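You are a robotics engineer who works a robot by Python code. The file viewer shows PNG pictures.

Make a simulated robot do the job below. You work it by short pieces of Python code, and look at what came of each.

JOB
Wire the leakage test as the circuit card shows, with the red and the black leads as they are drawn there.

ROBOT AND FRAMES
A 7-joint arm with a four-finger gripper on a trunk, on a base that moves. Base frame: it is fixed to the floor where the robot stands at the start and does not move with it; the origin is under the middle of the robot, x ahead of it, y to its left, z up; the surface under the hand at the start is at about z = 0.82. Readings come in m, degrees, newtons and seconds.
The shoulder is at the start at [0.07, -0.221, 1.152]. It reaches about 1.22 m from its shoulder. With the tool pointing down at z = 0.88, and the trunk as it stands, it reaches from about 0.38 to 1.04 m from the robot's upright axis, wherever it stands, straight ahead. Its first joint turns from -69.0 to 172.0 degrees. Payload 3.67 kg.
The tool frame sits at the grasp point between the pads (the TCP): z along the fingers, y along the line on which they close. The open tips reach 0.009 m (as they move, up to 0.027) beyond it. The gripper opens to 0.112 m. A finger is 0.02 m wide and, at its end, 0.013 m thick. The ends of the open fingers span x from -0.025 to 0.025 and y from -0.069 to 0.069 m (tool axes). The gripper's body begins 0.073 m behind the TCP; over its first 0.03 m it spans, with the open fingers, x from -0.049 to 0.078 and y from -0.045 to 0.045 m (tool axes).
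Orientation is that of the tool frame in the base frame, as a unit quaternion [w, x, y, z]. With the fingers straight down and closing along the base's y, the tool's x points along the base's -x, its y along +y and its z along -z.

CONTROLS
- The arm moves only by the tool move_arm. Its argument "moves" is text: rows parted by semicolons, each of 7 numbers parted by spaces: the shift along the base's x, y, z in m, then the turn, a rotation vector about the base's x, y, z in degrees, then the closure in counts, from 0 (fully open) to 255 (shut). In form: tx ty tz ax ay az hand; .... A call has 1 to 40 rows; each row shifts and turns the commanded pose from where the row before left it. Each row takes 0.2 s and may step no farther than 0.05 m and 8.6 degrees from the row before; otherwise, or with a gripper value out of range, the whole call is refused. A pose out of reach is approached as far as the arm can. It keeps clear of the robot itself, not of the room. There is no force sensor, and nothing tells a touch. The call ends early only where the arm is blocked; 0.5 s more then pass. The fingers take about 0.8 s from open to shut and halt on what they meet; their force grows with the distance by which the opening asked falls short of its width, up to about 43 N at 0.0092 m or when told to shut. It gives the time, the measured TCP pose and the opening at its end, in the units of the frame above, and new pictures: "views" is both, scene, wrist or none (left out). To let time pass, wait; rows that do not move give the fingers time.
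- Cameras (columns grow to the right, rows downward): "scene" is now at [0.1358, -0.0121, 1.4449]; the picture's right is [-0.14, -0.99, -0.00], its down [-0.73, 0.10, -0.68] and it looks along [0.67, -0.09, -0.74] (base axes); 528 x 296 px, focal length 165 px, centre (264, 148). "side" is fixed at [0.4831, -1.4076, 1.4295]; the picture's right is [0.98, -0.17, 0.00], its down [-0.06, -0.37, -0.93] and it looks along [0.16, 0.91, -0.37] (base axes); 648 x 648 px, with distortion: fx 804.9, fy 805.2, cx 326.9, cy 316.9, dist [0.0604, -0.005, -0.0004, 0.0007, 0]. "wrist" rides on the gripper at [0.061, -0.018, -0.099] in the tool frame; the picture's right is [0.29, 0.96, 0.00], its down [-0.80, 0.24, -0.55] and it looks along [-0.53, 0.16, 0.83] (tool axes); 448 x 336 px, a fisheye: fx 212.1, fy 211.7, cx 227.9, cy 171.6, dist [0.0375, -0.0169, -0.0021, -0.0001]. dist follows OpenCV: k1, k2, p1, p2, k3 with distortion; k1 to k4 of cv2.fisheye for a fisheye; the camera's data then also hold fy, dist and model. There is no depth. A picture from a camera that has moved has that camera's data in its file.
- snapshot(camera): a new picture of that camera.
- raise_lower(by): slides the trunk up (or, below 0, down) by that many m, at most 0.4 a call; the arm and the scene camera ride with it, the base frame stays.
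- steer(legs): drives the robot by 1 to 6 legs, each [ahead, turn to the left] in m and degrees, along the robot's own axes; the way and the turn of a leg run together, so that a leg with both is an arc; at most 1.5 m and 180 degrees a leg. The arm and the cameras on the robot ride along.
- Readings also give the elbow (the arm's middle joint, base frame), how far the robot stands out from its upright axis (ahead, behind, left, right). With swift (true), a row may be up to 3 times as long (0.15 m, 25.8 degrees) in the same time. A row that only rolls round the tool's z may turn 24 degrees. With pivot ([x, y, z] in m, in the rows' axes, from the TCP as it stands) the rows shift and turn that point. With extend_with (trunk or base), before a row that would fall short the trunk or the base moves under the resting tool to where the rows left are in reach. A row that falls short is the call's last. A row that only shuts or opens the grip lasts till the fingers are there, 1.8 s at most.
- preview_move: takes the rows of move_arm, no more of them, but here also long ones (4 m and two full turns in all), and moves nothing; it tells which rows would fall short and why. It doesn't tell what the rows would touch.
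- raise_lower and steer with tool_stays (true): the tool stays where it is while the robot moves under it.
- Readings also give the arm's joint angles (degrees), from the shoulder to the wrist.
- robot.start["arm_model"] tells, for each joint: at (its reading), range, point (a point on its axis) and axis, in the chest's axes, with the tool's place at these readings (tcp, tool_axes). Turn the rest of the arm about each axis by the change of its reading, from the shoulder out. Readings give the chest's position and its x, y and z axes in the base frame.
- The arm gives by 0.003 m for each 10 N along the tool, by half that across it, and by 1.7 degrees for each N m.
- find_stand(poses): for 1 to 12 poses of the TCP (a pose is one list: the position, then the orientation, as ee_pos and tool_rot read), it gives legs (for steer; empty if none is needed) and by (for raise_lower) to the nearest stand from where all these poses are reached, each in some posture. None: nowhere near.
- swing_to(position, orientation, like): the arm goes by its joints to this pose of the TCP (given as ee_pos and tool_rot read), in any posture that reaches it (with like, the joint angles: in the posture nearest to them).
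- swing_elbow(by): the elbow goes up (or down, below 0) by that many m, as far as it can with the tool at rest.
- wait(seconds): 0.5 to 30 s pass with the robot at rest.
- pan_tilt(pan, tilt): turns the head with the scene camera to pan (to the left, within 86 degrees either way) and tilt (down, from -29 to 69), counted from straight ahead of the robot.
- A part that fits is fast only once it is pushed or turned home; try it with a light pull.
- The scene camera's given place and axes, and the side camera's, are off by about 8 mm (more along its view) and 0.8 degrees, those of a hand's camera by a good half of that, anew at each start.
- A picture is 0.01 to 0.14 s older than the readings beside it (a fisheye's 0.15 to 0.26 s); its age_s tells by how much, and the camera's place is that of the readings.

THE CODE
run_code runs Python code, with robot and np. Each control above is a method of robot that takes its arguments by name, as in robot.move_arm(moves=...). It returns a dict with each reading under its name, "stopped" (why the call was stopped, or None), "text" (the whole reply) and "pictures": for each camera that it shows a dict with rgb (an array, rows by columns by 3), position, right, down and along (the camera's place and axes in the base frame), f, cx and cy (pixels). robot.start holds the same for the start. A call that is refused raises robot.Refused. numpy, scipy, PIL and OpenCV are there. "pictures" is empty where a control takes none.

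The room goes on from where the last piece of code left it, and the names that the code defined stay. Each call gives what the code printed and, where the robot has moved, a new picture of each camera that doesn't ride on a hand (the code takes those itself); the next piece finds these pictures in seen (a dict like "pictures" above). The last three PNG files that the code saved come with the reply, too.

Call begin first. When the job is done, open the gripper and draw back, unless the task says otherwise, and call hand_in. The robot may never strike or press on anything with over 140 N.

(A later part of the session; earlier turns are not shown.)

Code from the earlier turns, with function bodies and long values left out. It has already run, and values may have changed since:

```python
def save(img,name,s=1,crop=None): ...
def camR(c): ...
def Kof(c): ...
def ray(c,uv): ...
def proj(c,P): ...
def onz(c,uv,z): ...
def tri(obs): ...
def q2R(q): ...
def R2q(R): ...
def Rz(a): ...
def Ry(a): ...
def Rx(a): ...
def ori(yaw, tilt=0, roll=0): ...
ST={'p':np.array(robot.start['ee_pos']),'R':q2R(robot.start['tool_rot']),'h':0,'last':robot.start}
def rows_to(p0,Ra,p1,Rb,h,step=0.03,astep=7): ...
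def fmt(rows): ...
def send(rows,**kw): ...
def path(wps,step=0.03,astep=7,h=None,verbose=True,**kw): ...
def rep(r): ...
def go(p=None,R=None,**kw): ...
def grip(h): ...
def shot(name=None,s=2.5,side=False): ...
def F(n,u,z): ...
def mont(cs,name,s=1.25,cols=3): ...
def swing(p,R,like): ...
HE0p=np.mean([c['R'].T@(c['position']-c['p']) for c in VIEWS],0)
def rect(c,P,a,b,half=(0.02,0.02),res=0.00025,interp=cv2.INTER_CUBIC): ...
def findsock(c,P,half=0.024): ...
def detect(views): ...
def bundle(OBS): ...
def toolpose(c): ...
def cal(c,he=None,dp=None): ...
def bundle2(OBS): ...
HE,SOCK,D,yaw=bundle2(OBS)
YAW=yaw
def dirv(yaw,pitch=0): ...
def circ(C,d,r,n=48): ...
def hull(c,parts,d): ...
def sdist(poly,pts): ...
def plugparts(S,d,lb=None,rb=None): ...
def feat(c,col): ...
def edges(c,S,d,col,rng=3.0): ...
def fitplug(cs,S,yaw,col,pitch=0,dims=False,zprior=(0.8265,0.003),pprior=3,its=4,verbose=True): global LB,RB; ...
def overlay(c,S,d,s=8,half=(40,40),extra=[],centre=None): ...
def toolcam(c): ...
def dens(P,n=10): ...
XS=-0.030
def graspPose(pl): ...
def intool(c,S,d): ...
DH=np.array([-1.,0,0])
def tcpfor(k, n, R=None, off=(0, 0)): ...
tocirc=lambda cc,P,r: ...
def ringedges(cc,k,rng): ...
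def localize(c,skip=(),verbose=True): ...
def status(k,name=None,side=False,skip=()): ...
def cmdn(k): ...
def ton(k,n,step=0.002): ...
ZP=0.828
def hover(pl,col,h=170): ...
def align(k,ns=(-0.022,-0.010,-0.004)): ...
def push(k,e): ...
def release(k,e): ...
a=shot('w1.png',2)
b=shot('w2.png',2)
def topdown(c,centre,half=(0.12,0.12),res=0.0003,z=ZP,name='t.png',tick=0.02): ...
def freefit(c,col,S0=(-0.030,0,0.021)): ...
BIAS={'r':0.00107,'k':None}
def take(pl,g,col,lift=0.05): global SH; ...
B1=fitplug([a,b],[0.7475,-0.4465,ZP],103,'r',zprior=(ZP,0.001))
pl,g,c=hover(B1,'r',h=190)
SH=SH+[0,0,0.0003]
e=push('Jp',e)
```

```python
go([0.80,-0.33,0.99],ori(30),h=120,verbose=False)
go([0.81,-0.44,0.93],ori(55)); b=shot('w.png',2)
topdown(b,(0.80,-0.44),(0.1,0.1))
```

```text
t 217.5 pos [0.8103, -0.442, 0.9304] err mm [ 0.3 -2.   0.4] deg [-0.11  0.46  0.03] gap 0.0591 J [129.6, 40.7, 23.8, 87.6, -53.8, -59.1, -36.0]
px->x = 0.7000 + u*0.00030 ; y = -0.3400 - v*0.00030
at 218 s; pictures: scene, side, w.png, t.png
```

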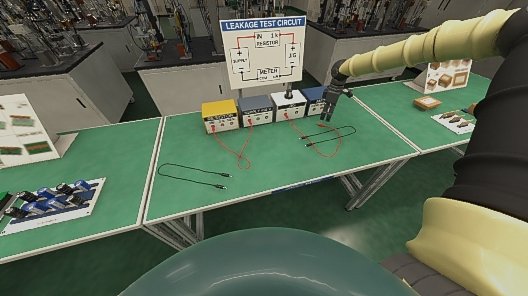

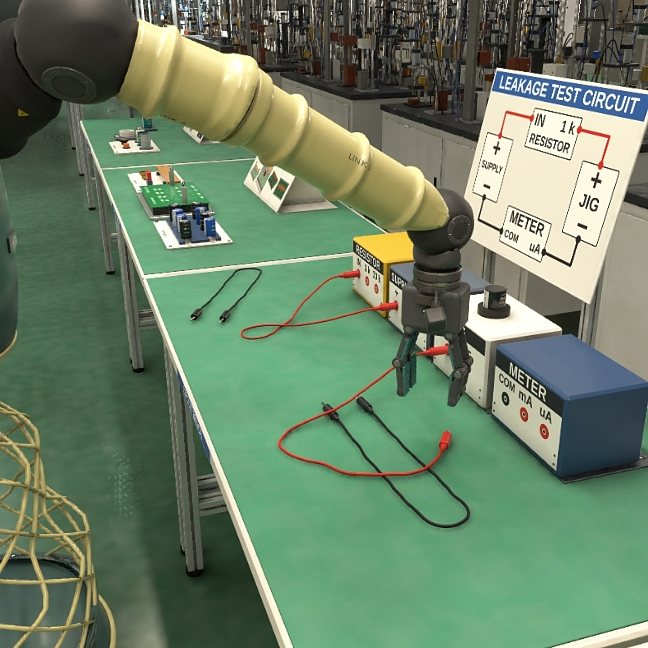

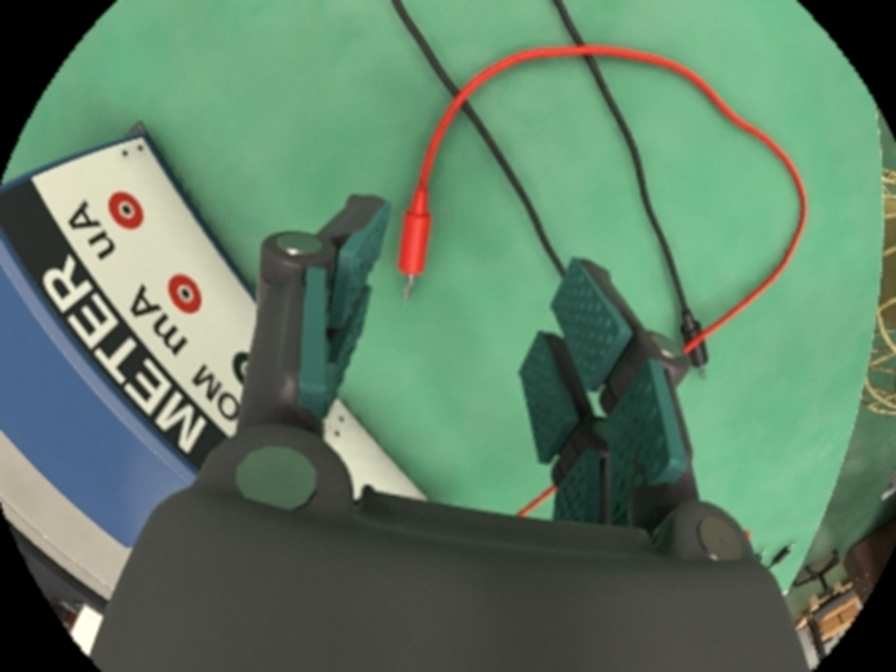

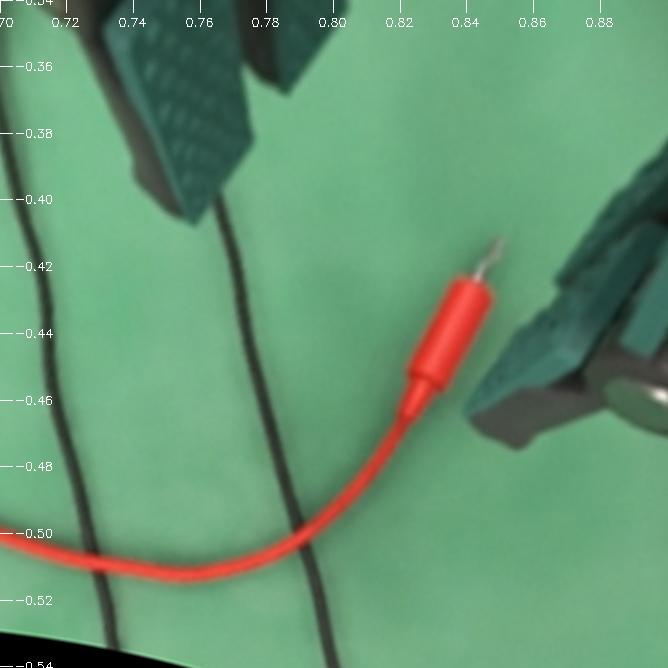

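```python
def survey(S,yaw,col,dy=(-55,45),z=0.90,first=[]):
    cs=list(first); S=np.array(S,float)
    for a_ in dy:
        p=S-0.015*dirv(yaw)-0.01*dirv(yaw+a_); p[2]=z
        go(p,ori(yaw+a_),h=110,verbose=False); cs.append(shot())
    pl=fitplug(cs,S,yaw,col,zprior=(ZP,0.003),pprior=8,its=5)
    mont([overlay(cal(c),pl[0],dirv(pl[1],pl[2]),5) for c in cs],'m.png',1,len(cs))
    return pl
B2=survey([0.8425,-0.426,ZP],62,'r',first=[b])
pl,g,c=hover(B2,'r',h=180); save(c['rgb'],'w.png',2)
```

```text
plug S [ 0.8422 -0.4261  0.8261] yaw 62.0 pitch -0.3 LB 0.0315 RB 0.0068 n [69, 81, 81] rms px 0.25
plug S [ 0.8416 -0.4271  0.828 ] yaw 61.8 pitch -0.0 LB 0.0315 RB 0.0068 n [86] rms px 0.11
t 229.1 pos [0.8283, -0.4545, 0.8609] err mm [ 0.9 -0.9 -0.3] deg [0.2  0.12 0.03] gap 0.0332 J [121.7, 40.8, 25.9, 83.3, -55.4, -55.6, -44.2]
plug S [ 0.8421 -0.4273  0.8279] yaw 61.7 pitch -0.0 LB 0.0315 RB 0.0068 n [96] rms px 0.14
in tool (array([-0.0301,  0.0012,  0.0335]), array([-1.    , -0.0013,  0.002 ]))
at 230 s; pictures: scene, side, m.png, w.png
```

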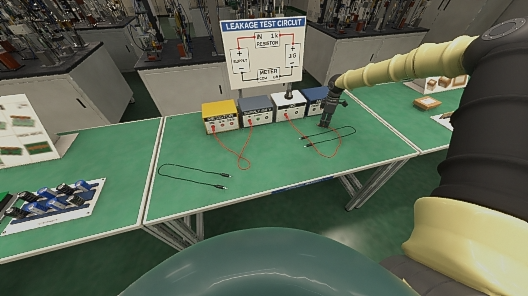

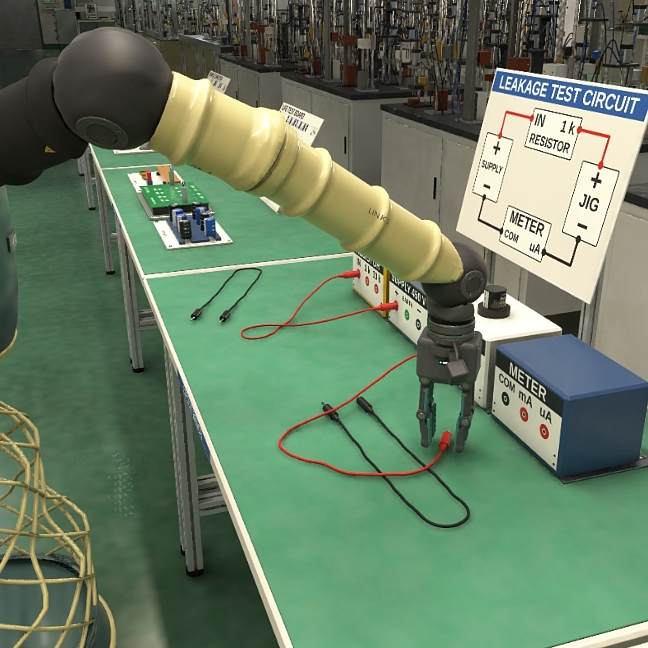

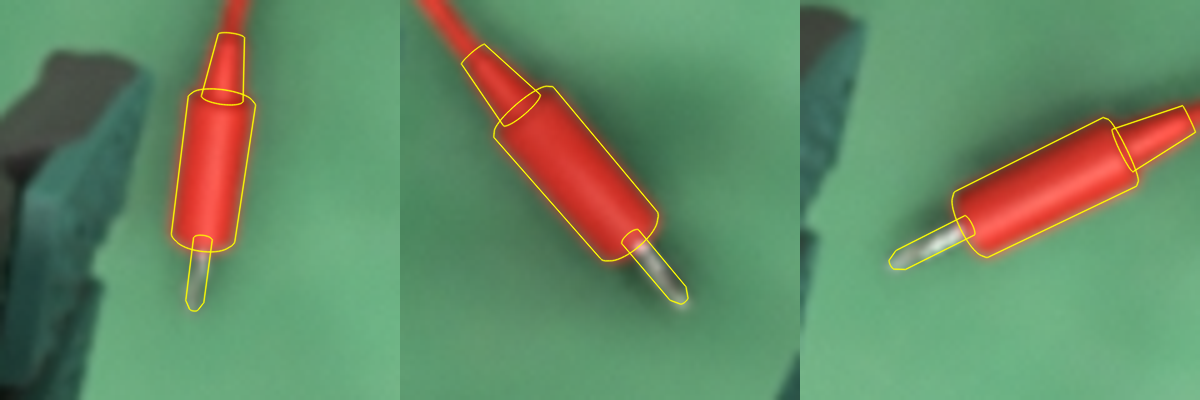

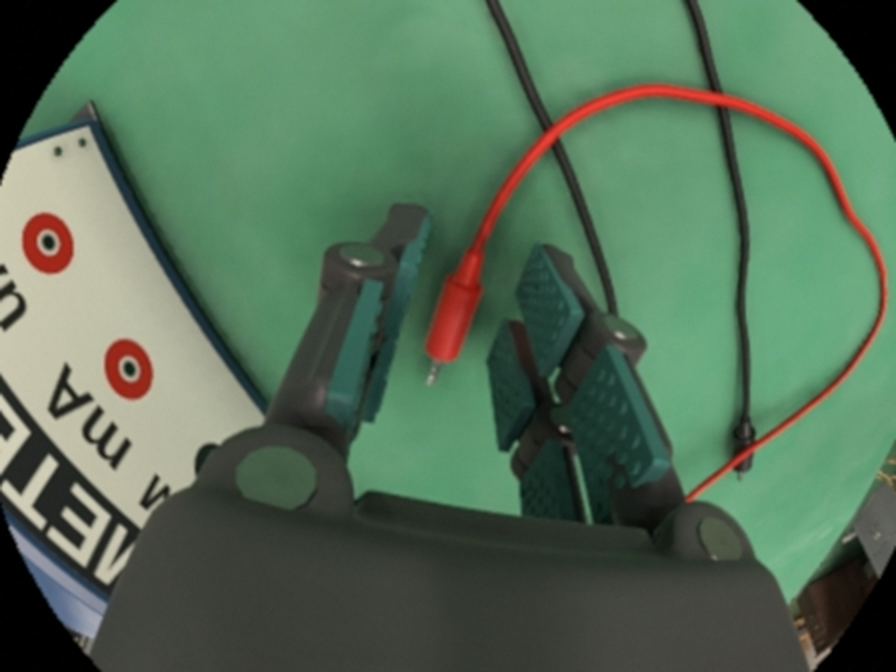

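```python
take(pl,g,'r')
```

```text
plug S [ 0.8418 -0.4271  0.828 ] yaw 61.8 pitch -0.0 LB 0.0315 RB 0.0068 n [100] rms px 0.15
in tool (array([-0.0307,  0.0001,  0.0224]), array([-1.    , -0.0014,  0.0017])) free [-31.2399   0.2486  23.1829] [ 0.8274 -0.4543  0.8503]
t 233.7 pos [0.8275, -0.4542, 0.8507] err mm [ 0.9 -1.2  1.8] deg [-0.1  -0.06  0.09] gap 0.013 J [120.9, 40.8, 25.9, 83.3, -55.8, -54.8, -43.9]
SH [-30.5549   0.3     22.2021]
t 235.6 pos [0.8283, -0.4533, 0.8992] err mm [ 1.7 -0.3  0.3] deg [ 0.06 -0.1   0.03] gap 0.013 J [124.7, 41.4, 26.3, 84.0, -55.4, -58.5, -43.9]
at 236 s; pictures: scene, side, w2.png, z.png
```

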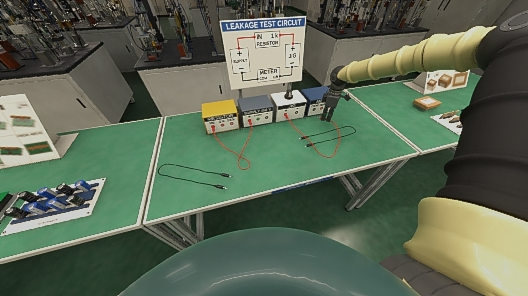

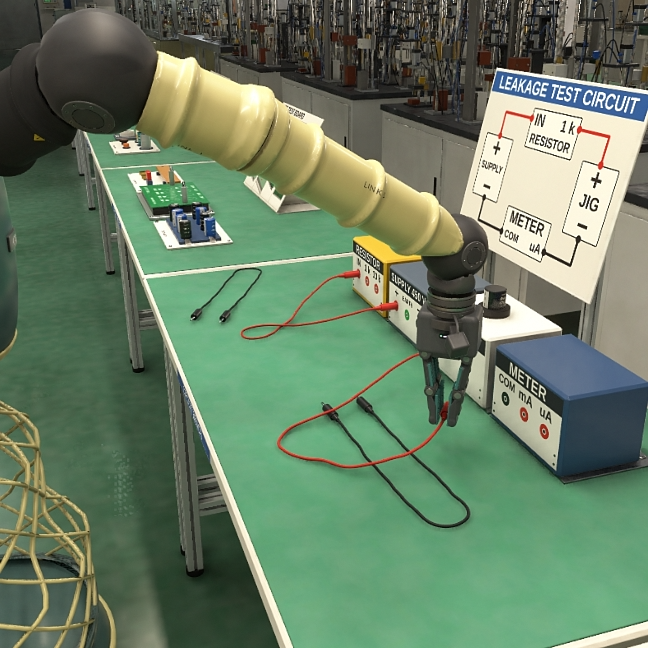

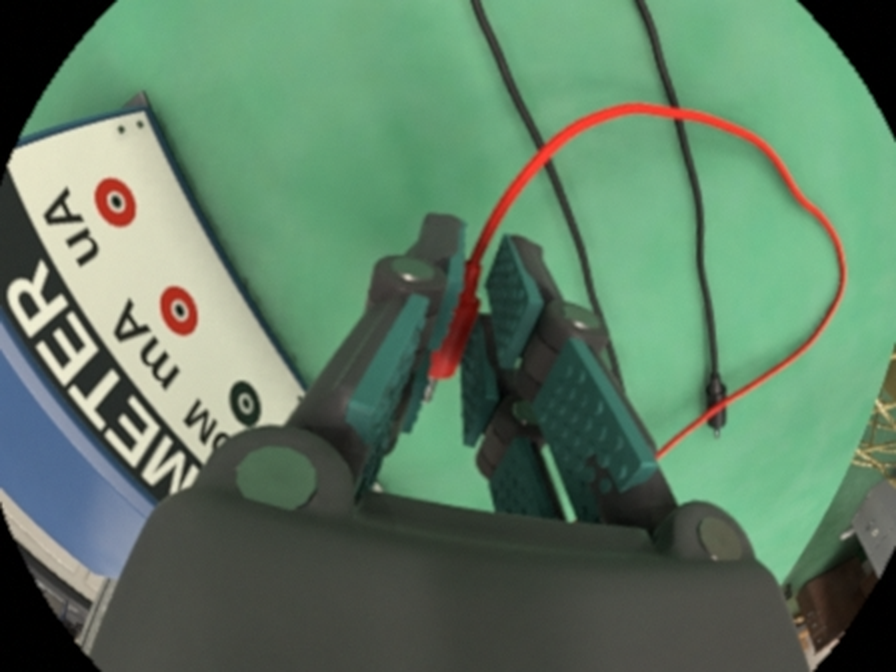

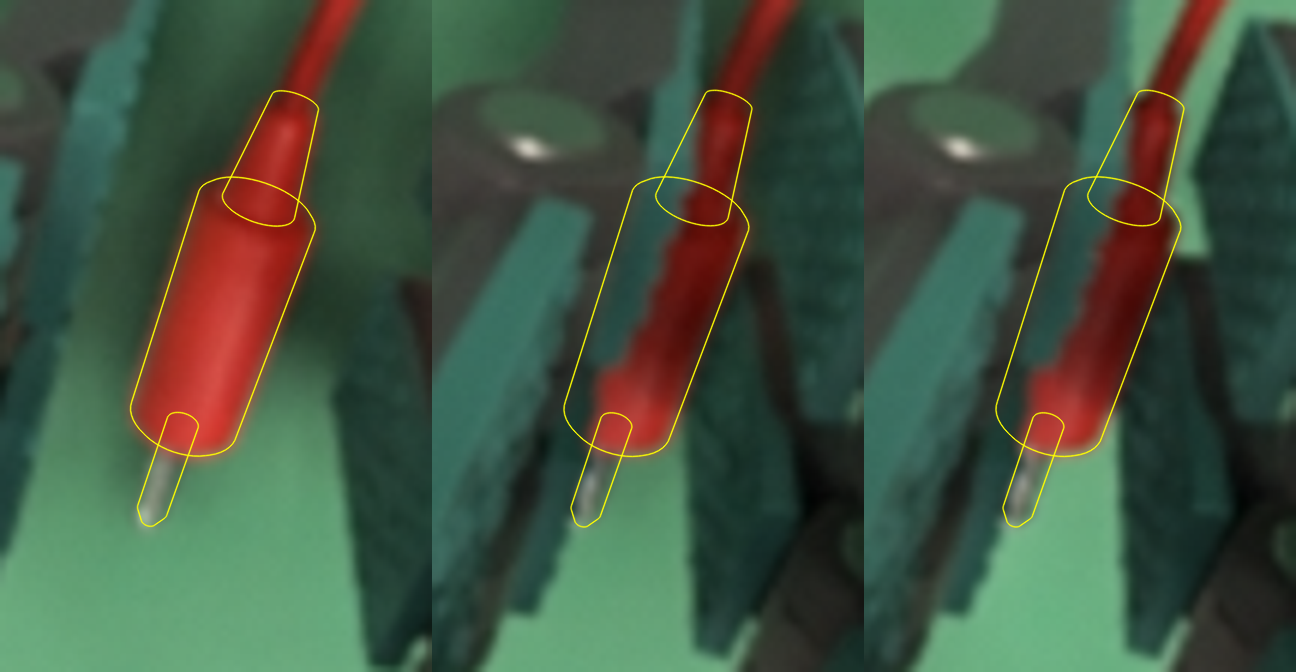

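```python
SH=SH+[0,0,0.0003]
path([([0.79,-0.42,1.0],None),([0.74,-0.25,1.08],ori(40)),([0.74,-0.05,1.06],ori(20))],step=0.02)
c=shot('w.png',2)
```

```text
t 241.9 pos [0.7421, -0.0519, 1.0609] err mm [ 2.1 -1.9  0.9] deg [ 0.32  0.17 -0.08] gap 0.013 J [140.6, 12.1, 32.3, 99.1, -34.8, -55.5, 21.5]
at 242 s; pictures: scene, side, w.png
```

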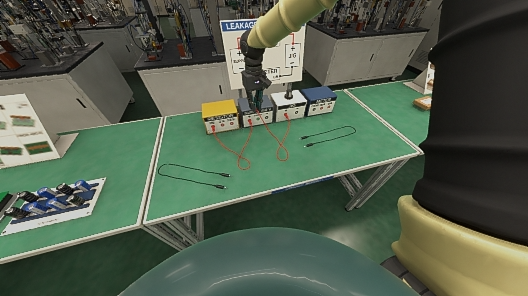

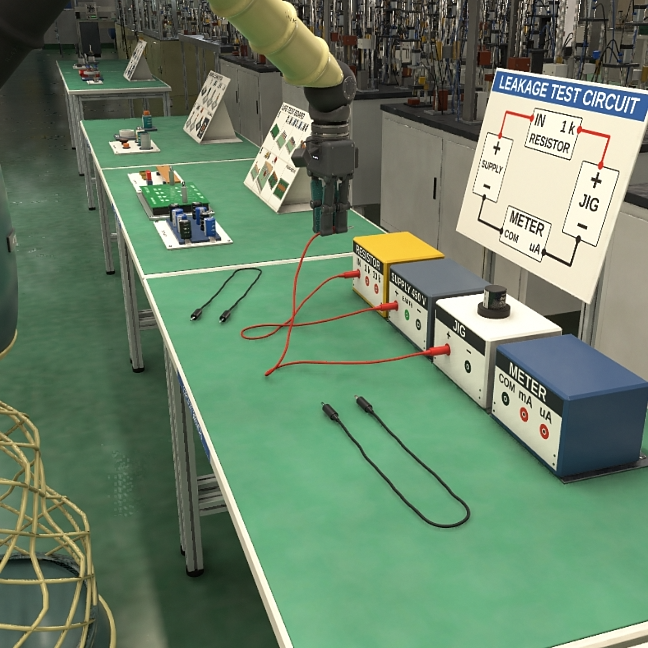

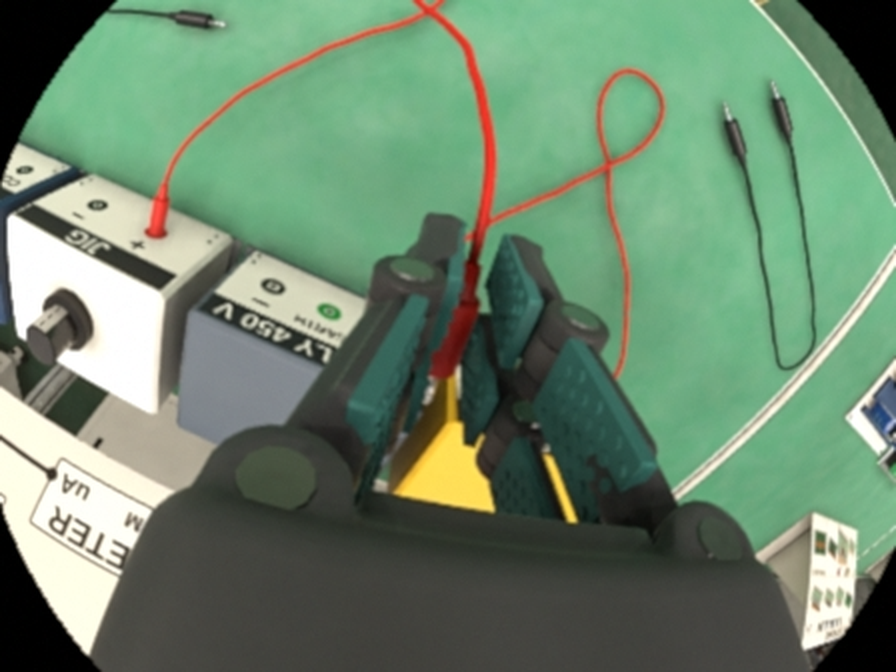

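```python
p=tcpfor('R1k',-0.035)
path([([p[0],p[1],1.04],ori(YAW))],step=0.012)
c=shot('w.png',2,side=True); save(c['side']['rgb'],'s.png',3.5,(220,190,480,420))
```

```text
t 245.8 pos [0.7707, 0.1121, 1.0406] err mm [1.4 1.5 0.6] deg [-0.01  0.11  0.24] gap 0.013 J [134.6, -2.9, 36.4, 85.7, -28.0, -57.3, 36.6]
at 246 s; pictures: scene, side, w.png, s.png
```

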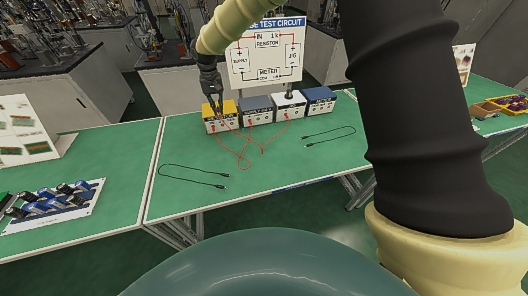

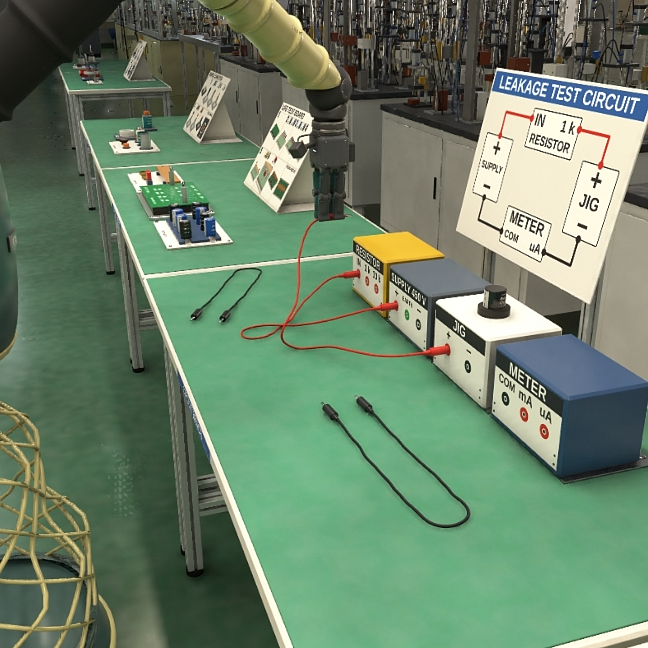

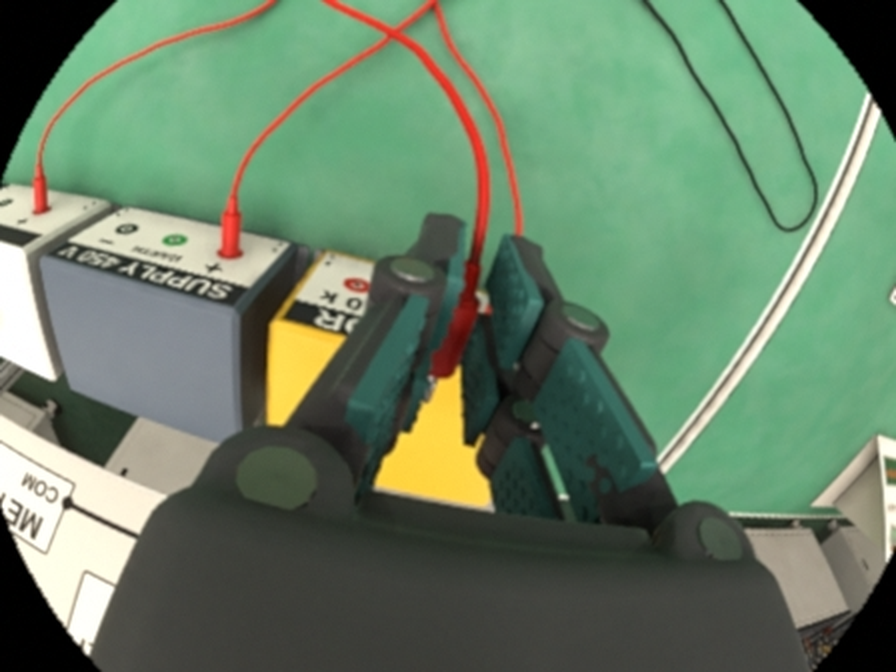

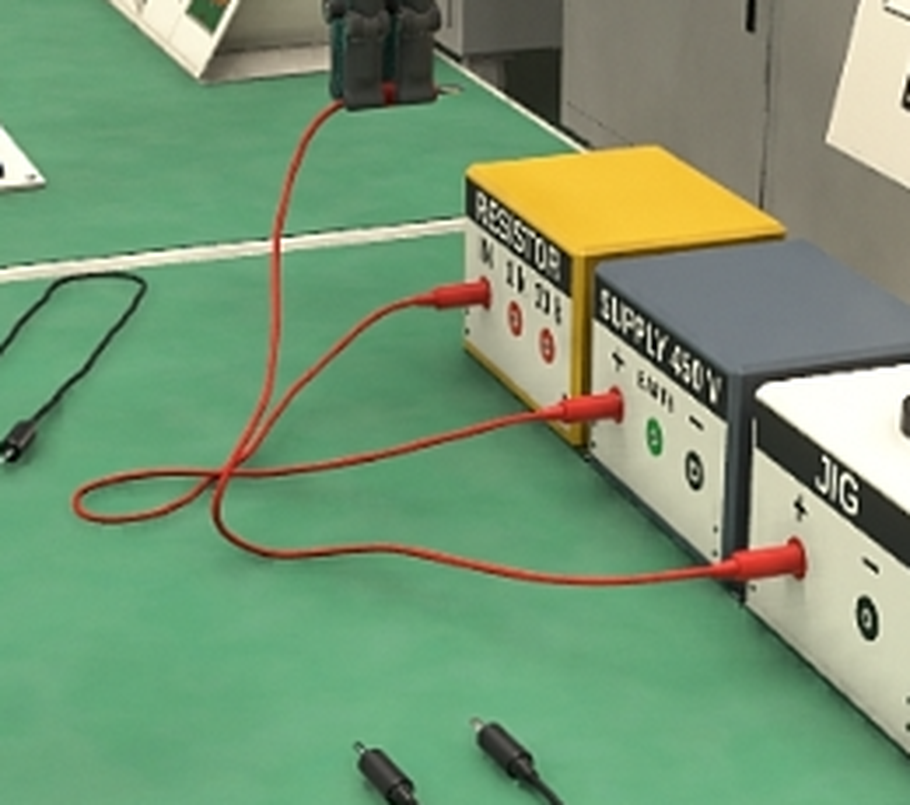

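```python
go(tcpfor('R1k',-0.03)+[0,0,0.03],step=0.015)
e=align('R1k')
```

```text
t 248.5 pos [0.7749, 0.1108, 0.9264] err mm [ 0.6 -0.5 -1. ] deg [-0.12  0.11  0.24] gap 0.013 J [127.6, -5.7, 32.5, 86.4, -30.0, -48.7, 37.7]
loc {'R1k': 31, 'R10k': 13, 'Sp': 29, 'SE': 40} dp nuz [ 0.17  0.75 -0.47] sd [0.24 0.16 0.24] rms 0.29 dr 0.04
tip nuz mm [-29.34   0.42  -0.2 ] cmd [-30.   0.   0.] axis yaw/pitch [ 0.19 -0.1 ] gap 0.013
loc {'R1k': 30, 'R10k': 19, 'Sp': 29, 'SE': 31} dp nuz [-0.28  0.02 -0.07] sd [0.2  0.13 0.21] rms 0.32 dr 0.04
tip nuz mm [-22.03  -0.45  -0.54] cmd [-22.66  -0.34   0.16] axis yaw/pitch [ 0.16 -0.  ] gap 0.013
loc {'R1k': 24, 'R10k': 29, 'Sp': 28, 'SE': 27} dp nuz [ 0.29 -0.18 -0.38] sd [0.2  0.12 0.22] rms 0.32 dr 0.09
tip nuz mm [-9.18  0.14  0.08] cmd [-10.63   0.02   0.59] axis yaw/pitch [0.16 0.02] gap 0.013
loc {'R1k': 22, 'R10k': 32, 'Sp': 29, 'SE': 30} dp nuz [ 0.32 -0.09  0.2 ] sd [0.18 0.11 0.21] rms 0.4 dr 0.09
tip nuz mm [-3.85  0.46 -0.7 ] cmd [-5.45 -0.09  0.53] axis yaw/pitch [ 0.13 -0.07] gap 0.013
at 254 s; pictures: scene, side, w.png, z.png
```

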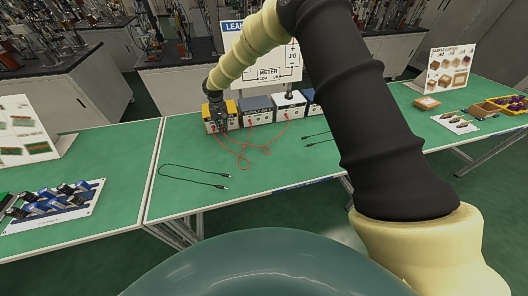

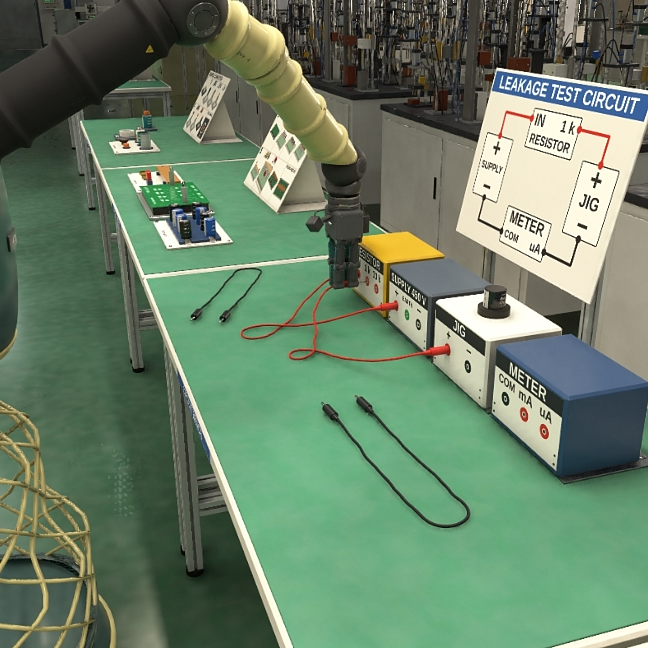

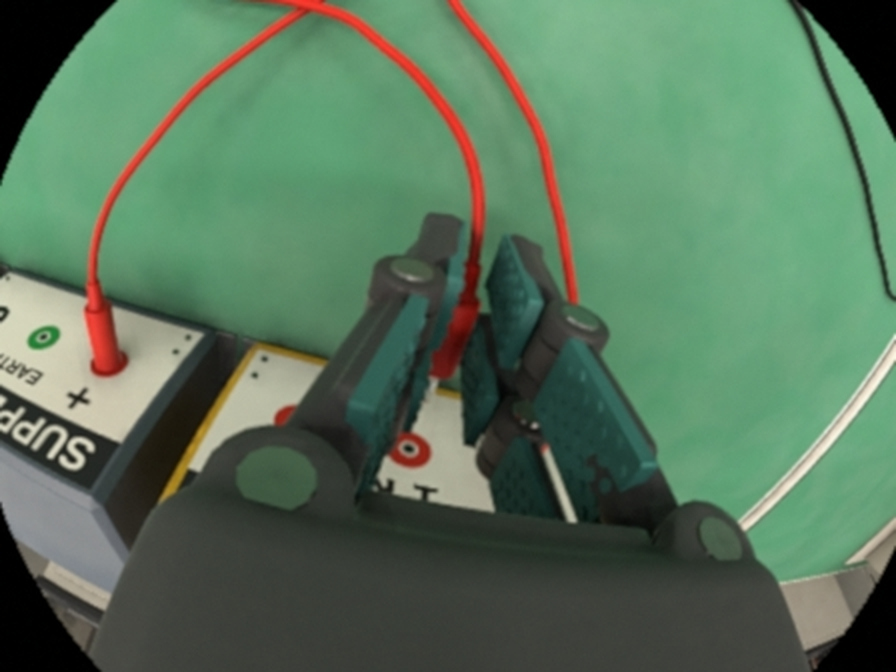

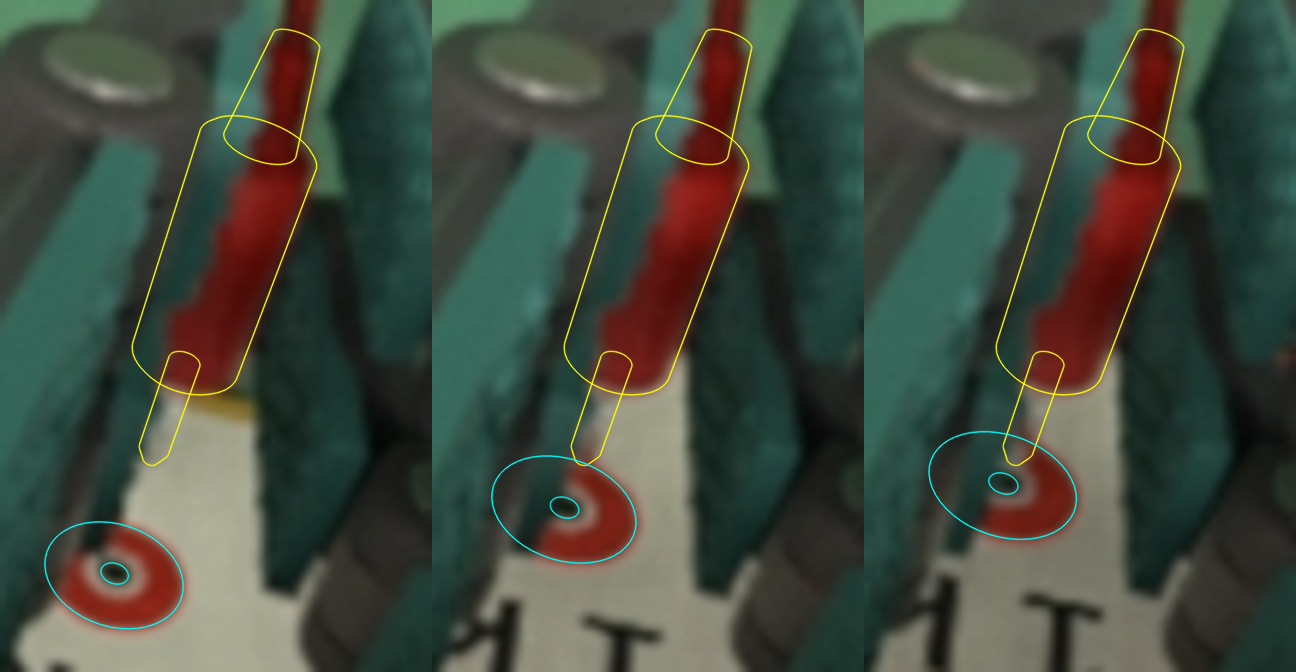

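```python
e=push('R1k',e)
if e[0]>0.0148: release('R1k',e)
```

```text
loc {'R1k': 17, 'R10k': 35, 'Sp': 29, 'SE': 30} dp nuz [ 0.25 -0.4   0.6 ] sd [0.19 0.11 0.23] rms 0.38 dr 0.09
tip nuz mm [0.44 0.26 0.24] cmd [-0.6  -0.41  1.02] axis yaw/pitch [0.15 0.01] gap 0.013
loc {'R1k': 15, 'R10k': 37, 'Sp': 28, 'SE': 27} dp nuz [-0.66 -0.22 -0.32] sd [0.17 0.1  0.21] rms 0.41 dr 0.10
tip nuz mm [3.5  0.11 1.02] cmd [ 2.4  -0.41  1.02] axis yaw/pitch [ 0.16 -0.1 ] gap 0.013
loc {'R10k': 38, 'Sp': 28, 'SE': 36} dp nuz [ 0.32  0.42 -0.04] sd [0.25 0.12 0.29] rms 0.39 dr 0.09
tip nuz mm [6.28 0.13 1.02] cmd [ 5.4  -0.41  1.02] axis yaw/pitch [ 0.16 -0.14] gap 0.013
loc {'R10k': 42, 'Sp': 29, 'SE': 25} dp nuz [ 0.51  0.37 -0.32] sd [0.25 0.11 0.29] rms 0.39 dr 0.12
tip nuz mm [9.2 0.2 1.1] cmd [ 8.4  -0.41  1.02] axis yaw/pitch [ 0.2  -0.13] gap 0.013
loc {'R10k': 47, 'Sp': 29, 'SE': 21} dp nuz [-0.4   0.32  0.91] sd [0.26 0.1  0.33] rms 0.48 dr 0.09
tip nuz mm [10.67  0.2   1.19] cmd [11.4  -0.41  1.02] axis yaw/pitch [ 0.21 -0.22] gap 0.013
loc {'R10k': 48, 'Sp': 29, 'SE': 18} dp nuz [-0.32  0.13  0.42] sd [0.25 0.1  0.31] rms 0.43 dr 0.06
tip nuz mm [12.29  0.21  1.02] cmd [14.4  -0.41  1.02] axis yaw/pitch [ 0.06 -0.42] gap 0.013
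loc {'R10k': 48, 'Sp': 28, 'SE': 18} dp nuz [ 0.64 -0.18  0.12] sd [0.23 0.09 0.28] rms 0.38 dr 0.12
tip nuz mm [16.16  0.2   1.  ] cmd [17.4  -0.41  1.02] axis yaw/pitch [ 0.18 -0.27] gap 0.013
loc {'R10k': 48, 'Sp': 27, 'SE': 30} dp nuz [ 0.13 -0.22  0.06] sd [0.23 0.09 0.29] rms 0.37 dr 0.15
tip nuz mm [16.38  0.23  1.08] cmd [20.4  -0.41  1.02] axis yaw/pitch [ 0.1  -0.47] gap 0.013
loc {'R10k': 48, 'Sp': 25, 'SE': 20} dp nuz [0.74 0.07 0.04] sd [0.23 0.09 0.28] rms 0.39 dr 0.13
tip nuz mm [16.42  0.19  0.99] cmd [14.38 -0.41  1.02] axis yaw/pitch [0.19 0.03] gap 0.013
loc {'R10k': 48, 'Sp': 28, 'SE': 20} dp nuz [ 0.2  -0.48 -0.2 ] sd [0.2  0.09 0.26] rms 0.33 dr 0.12
tip nuz mm [16.29  0.25  1.15] cmd [19.88 -0.41  1.02] axis yaw/pitch [ 0.01 -0.28] gap 0.013
t 268.5 pos [0.8208, 0.1183, 0.8991] err mm [0.6 0.8 0.6] deg [-0.14  0.33 -0.1 ] gap 0.0334 J [121.6, -7.1, 31.6, 77.4, -30.1, -51.5, 35.1]
loc {'R10k': 26, 'Sp': 28, 'SE': 26} dp nuz [ 0.33  0.34 -0.17] sd [0.24 0.15 0.29] rms 0.42 dr 0.10
loc {'R1k': 22, 'Sp': 18, 'SE': 15} dp nuz [0.02 0.71 0.4 ] sd [0.24 0.2  0.32] rms 0.3 dr -0.07
at 272 s; pictures: scene, side, z.png, z2.png
```

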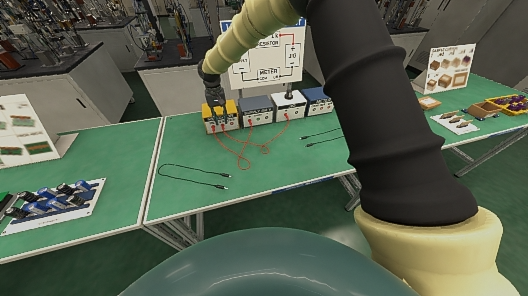

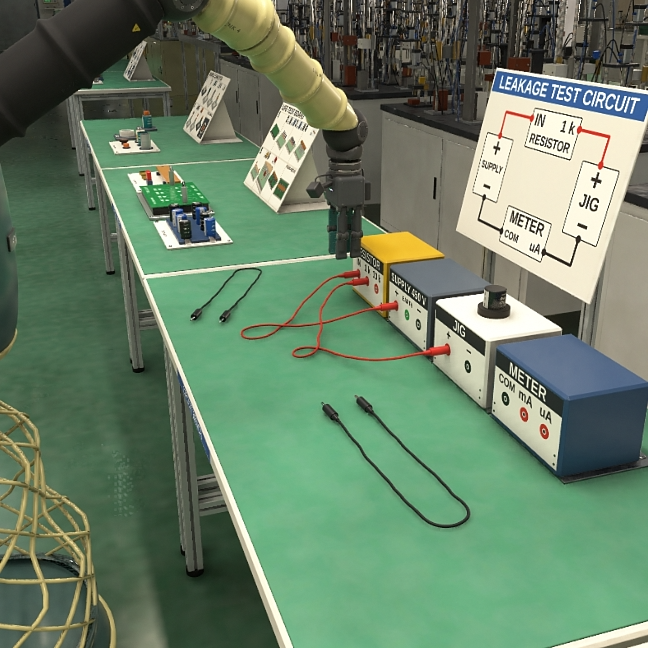

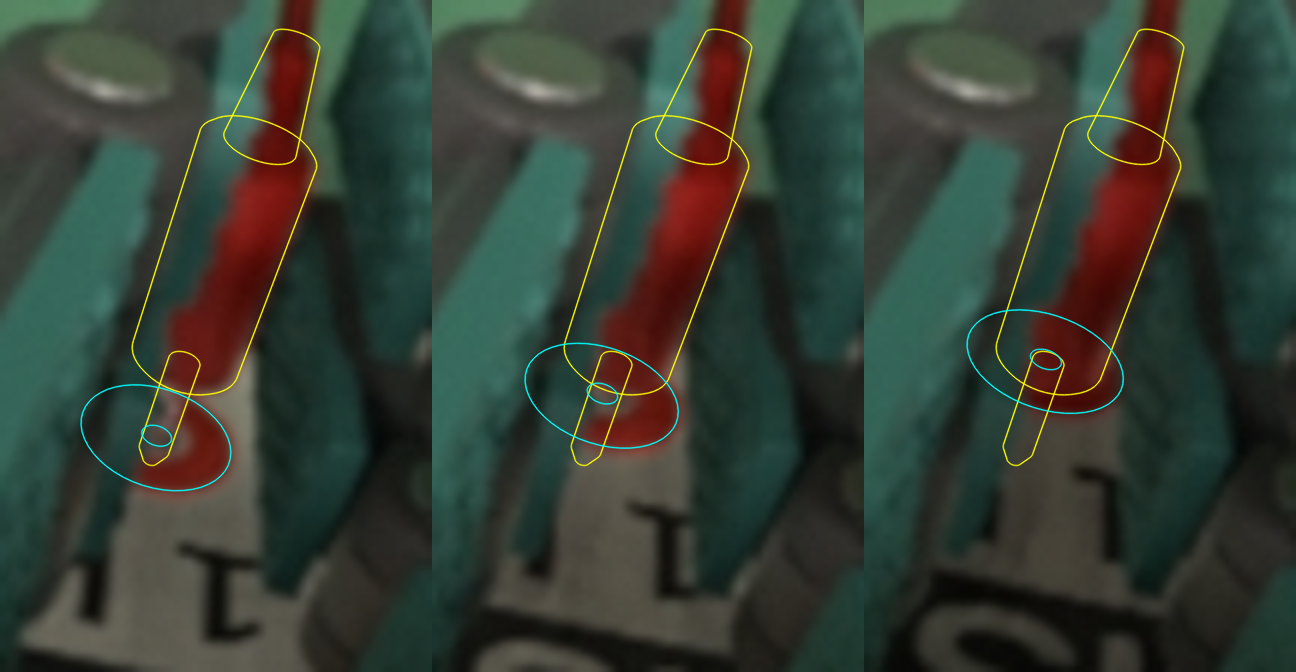

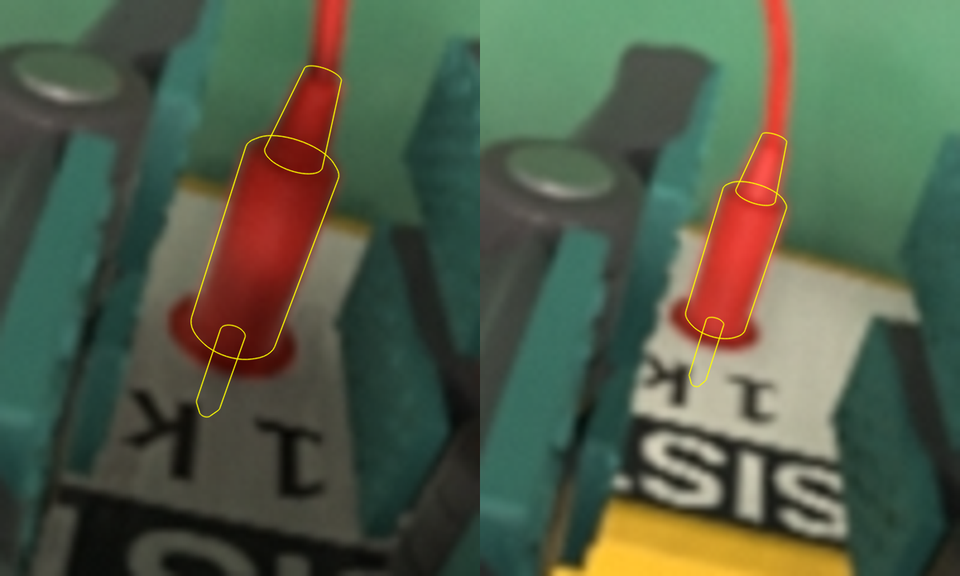

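```python
path([([0.76,0.09,1.0],None),([0.74,-0.30,0.97],ori(50))],h=110,verbose=False)
K1=survey([0.742,-0.295,ZP],104,'k',dy=(-55,0,25))
pl,g,c=hover(K1,'k',h=175); save(c['rgb'],'w.png',2); print(freefit(c,'k',g[0])*1000)
```

```text
plug S [ 0.741  -0.2961  0.8241] yaw 102.9 pitch 0.0 LB 0.0315 RB 0.0068 n [80, 80, 78] rms px 0.23
plug S [ 0.7413 -0.2976  0.8279] yaw 102.8 pitch 0.0 LB 0.0315 RB 0.0067 n [86] rms px 0.15
t 286.4 pos [0.7513, -0.3277, 0.8616] err mm [ 3.3 -0.8  0.4] deg [ 0.32  0.04 -0.21] gap 0.0351 J [125.6, 39.8, 28.7, 101.2, -64.8, -52.2, -64.7]
plug S [ 0.7415 -0.298   0.8279] yaw 103.1 pitch 0.0 LB 0.0315 RB 0.0067 n [88] rms px 0.13
in tool (array([-0.031 ,  0.0029,  0.0342]), array([-1.    ,  0.0074,  0.0029]))
[-33.4602   3.5441  38.1621]
at 287 s; pictures: scene, side, m.png, w.png
```

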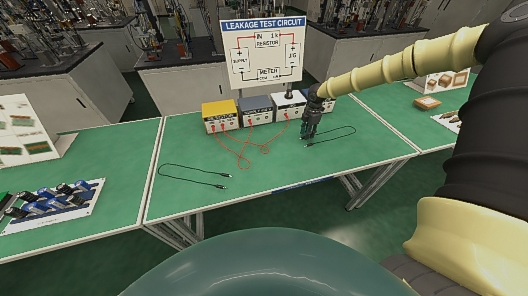

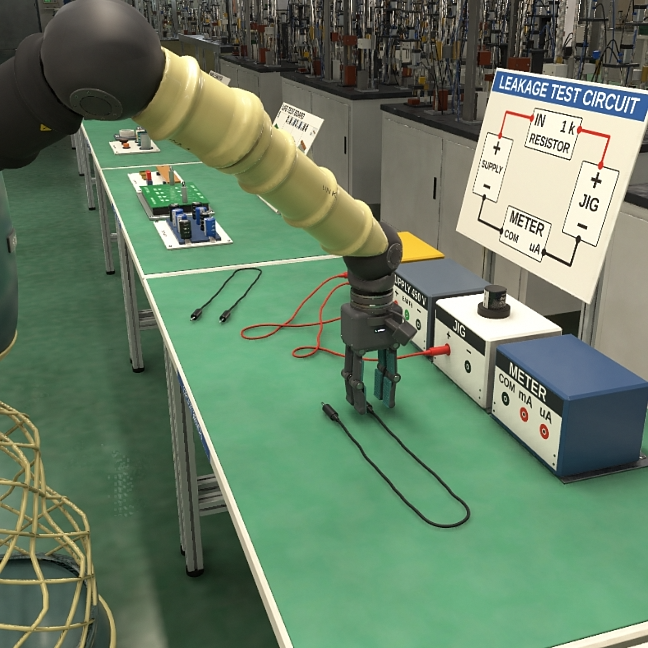

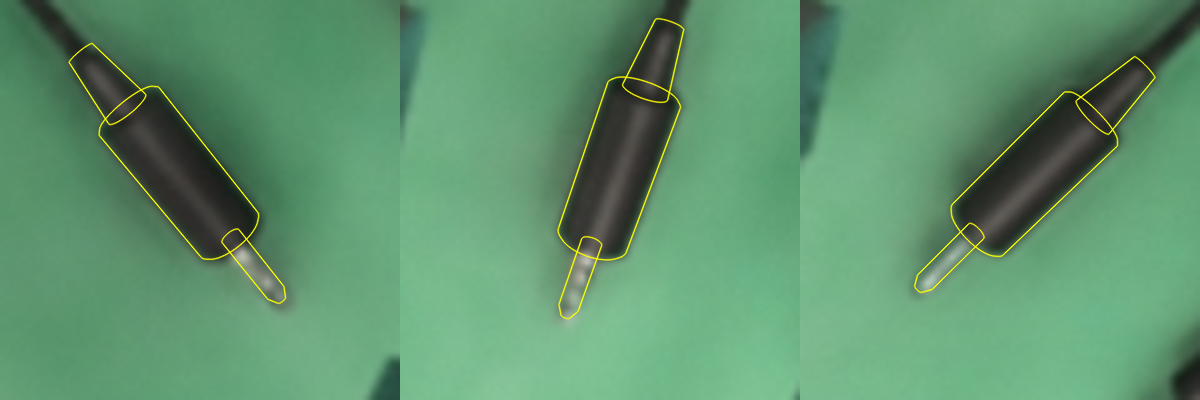

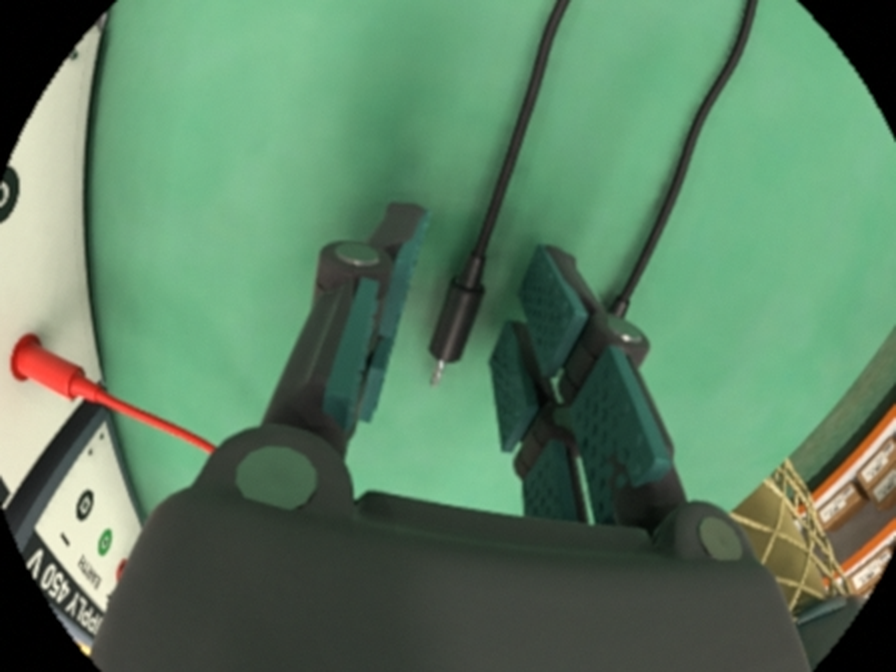

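```python
take(pl,g,'k')
```

```text
plug S [ 0.7413 -0.2986  0.8279] yaw 103.5 pitch 0.0 LB 0.0315 RB 0.0067 n [80] rms px 0.27
in tool (array([-0.0295,  0.0004,  0.0208]), array([-0.9999,  0.0152,  0.0023])) free [-32.814    1.0727  25.3934] [ 0.7481 -0.3273  0.8487]
t 290.5 pos [0.7483, -0.3268, 0.849] err mm [ 2.8 -0.4  0.8] deg [ 0.23  0.11 -0.21] gap 0.0143 J [124.6, 39.8, 28.7, 101.4, -65.8, -51.4, -64.0]
SH [-29.4829   0.3     20.8347]
t 292.5 pos [0.7488, -0.3274, 0.8984] err mm [ 3.3 -1.   0.2] deg [ 0.23  0.11 -0.21] gap 0.0143 J [128.8, 40.5, 29.3, 102.0, -63.5, -55.2, -65.3]
at 293 s; pictures: scene, side, w2.png, z.png
```

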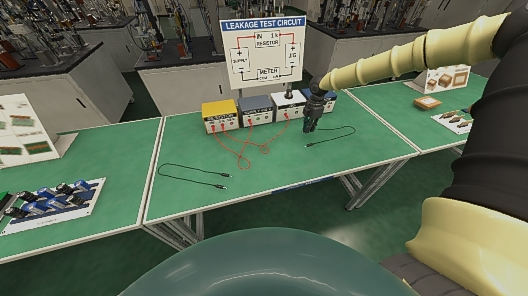

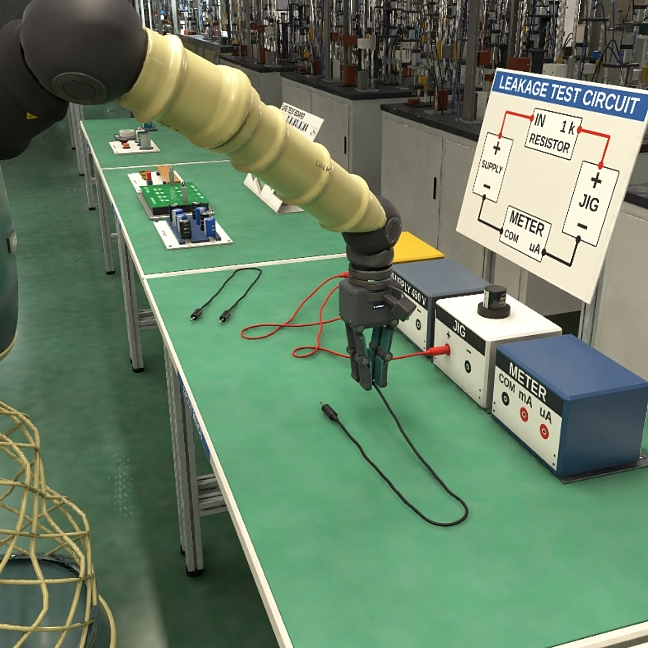

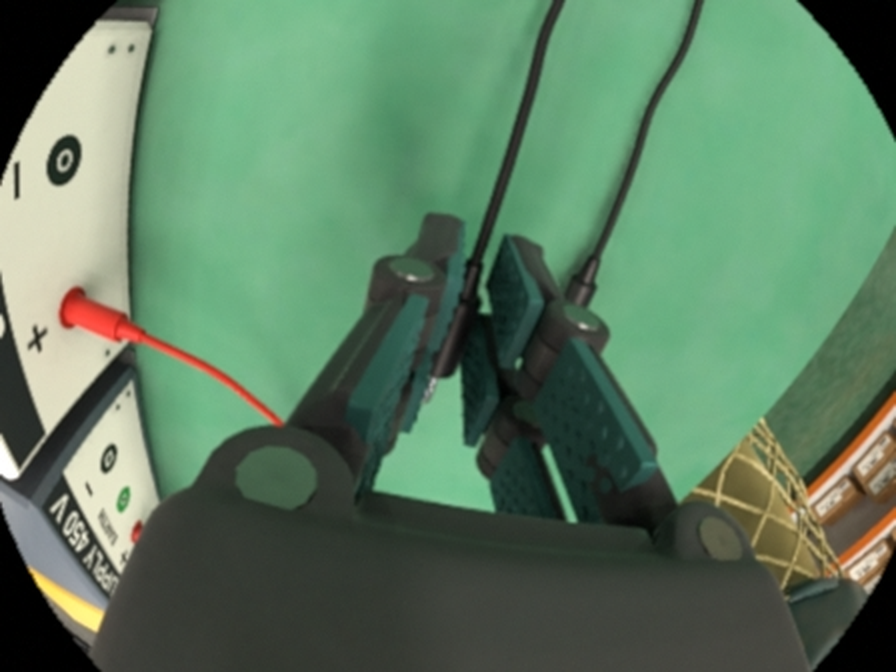

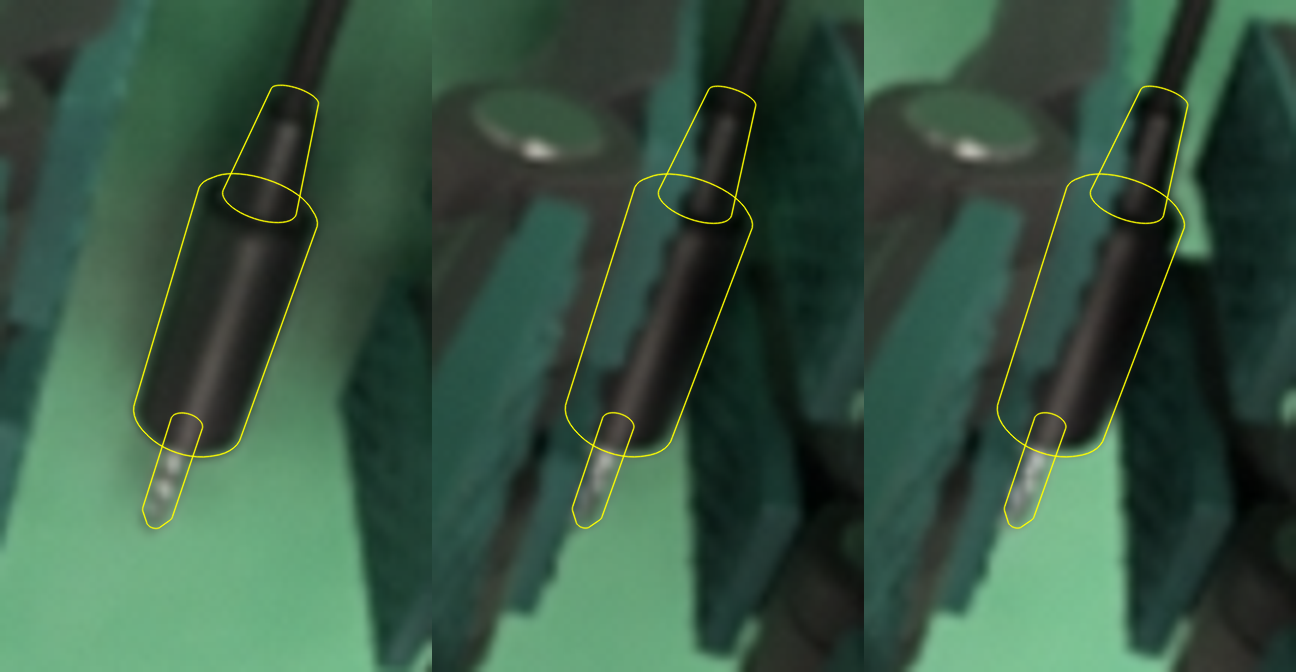

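```python
SH=SH+[0,0,0.0008]
path([([0.78,-0.35,0.99],None),([0.83,-0.50,0.99],ori(40)),(tcpfor('uA',-0.04)+[0,0,0.03],ori(YAW))],step=0.02)
e=align('uA')
```

```text
t 297.4 pos [0.8601, -0.5329, 0.927] err mm [1.4 0.6 0.4] deg [ 0.02 -0.23  0.01] gap 0.0143 J [125.7, 37.5, 17.1, 72.8, -42.1, -59.4, -5.3]
loc {'uA': 33} dp nuz [ 0.04 -0.01  0.04] sd [0.51 0.19 0.47] rms 0.25 dr 0.01
tip nuz mm [-26.11  -1.95   0.56] cmd [-30.   0.   0.] axis yaw/pitch [0.01 0.18] gap 0.0143
loc {'Jm': 20, 'uA': 30} dp nuz [ 0.07 -0.87  0.26] sd [0.33 0.19 0.31] rms 0.35 dr 0.04
tip nuz mm [-21.99  -0.38   1.29] cmd [-25.89   1.56  -0.45] axis yaw/pitch [0.04 0.28] gap 0.0143
loc {'Jm': 13, 'uA': 25} dp nuz [-0.53 -0.56 -0.79] sd [0.41 0.21 0.41] rms 0.24 dr 0.06
tip nuz mm [-10.9   -0.03   0.  ] cmd [-13.9    1.86  -1.48] axis yaw/pitch [0.07 0.21] gap 0.0143
loc {'Jm': 12, 'uA': 22} dp nuz [ 0.23 -1.    0.11] sd [0.35 0.24 0.36] rms 0.34 dr 0.10
tip nuz mm [-3.8   0.73  0.64] cmd [-7.    1.89 -1.48] axis yaw/pitch [0.04 0.21] gap 0.0143
at 303 s; pictures: scene, side, w.png, z.png
```

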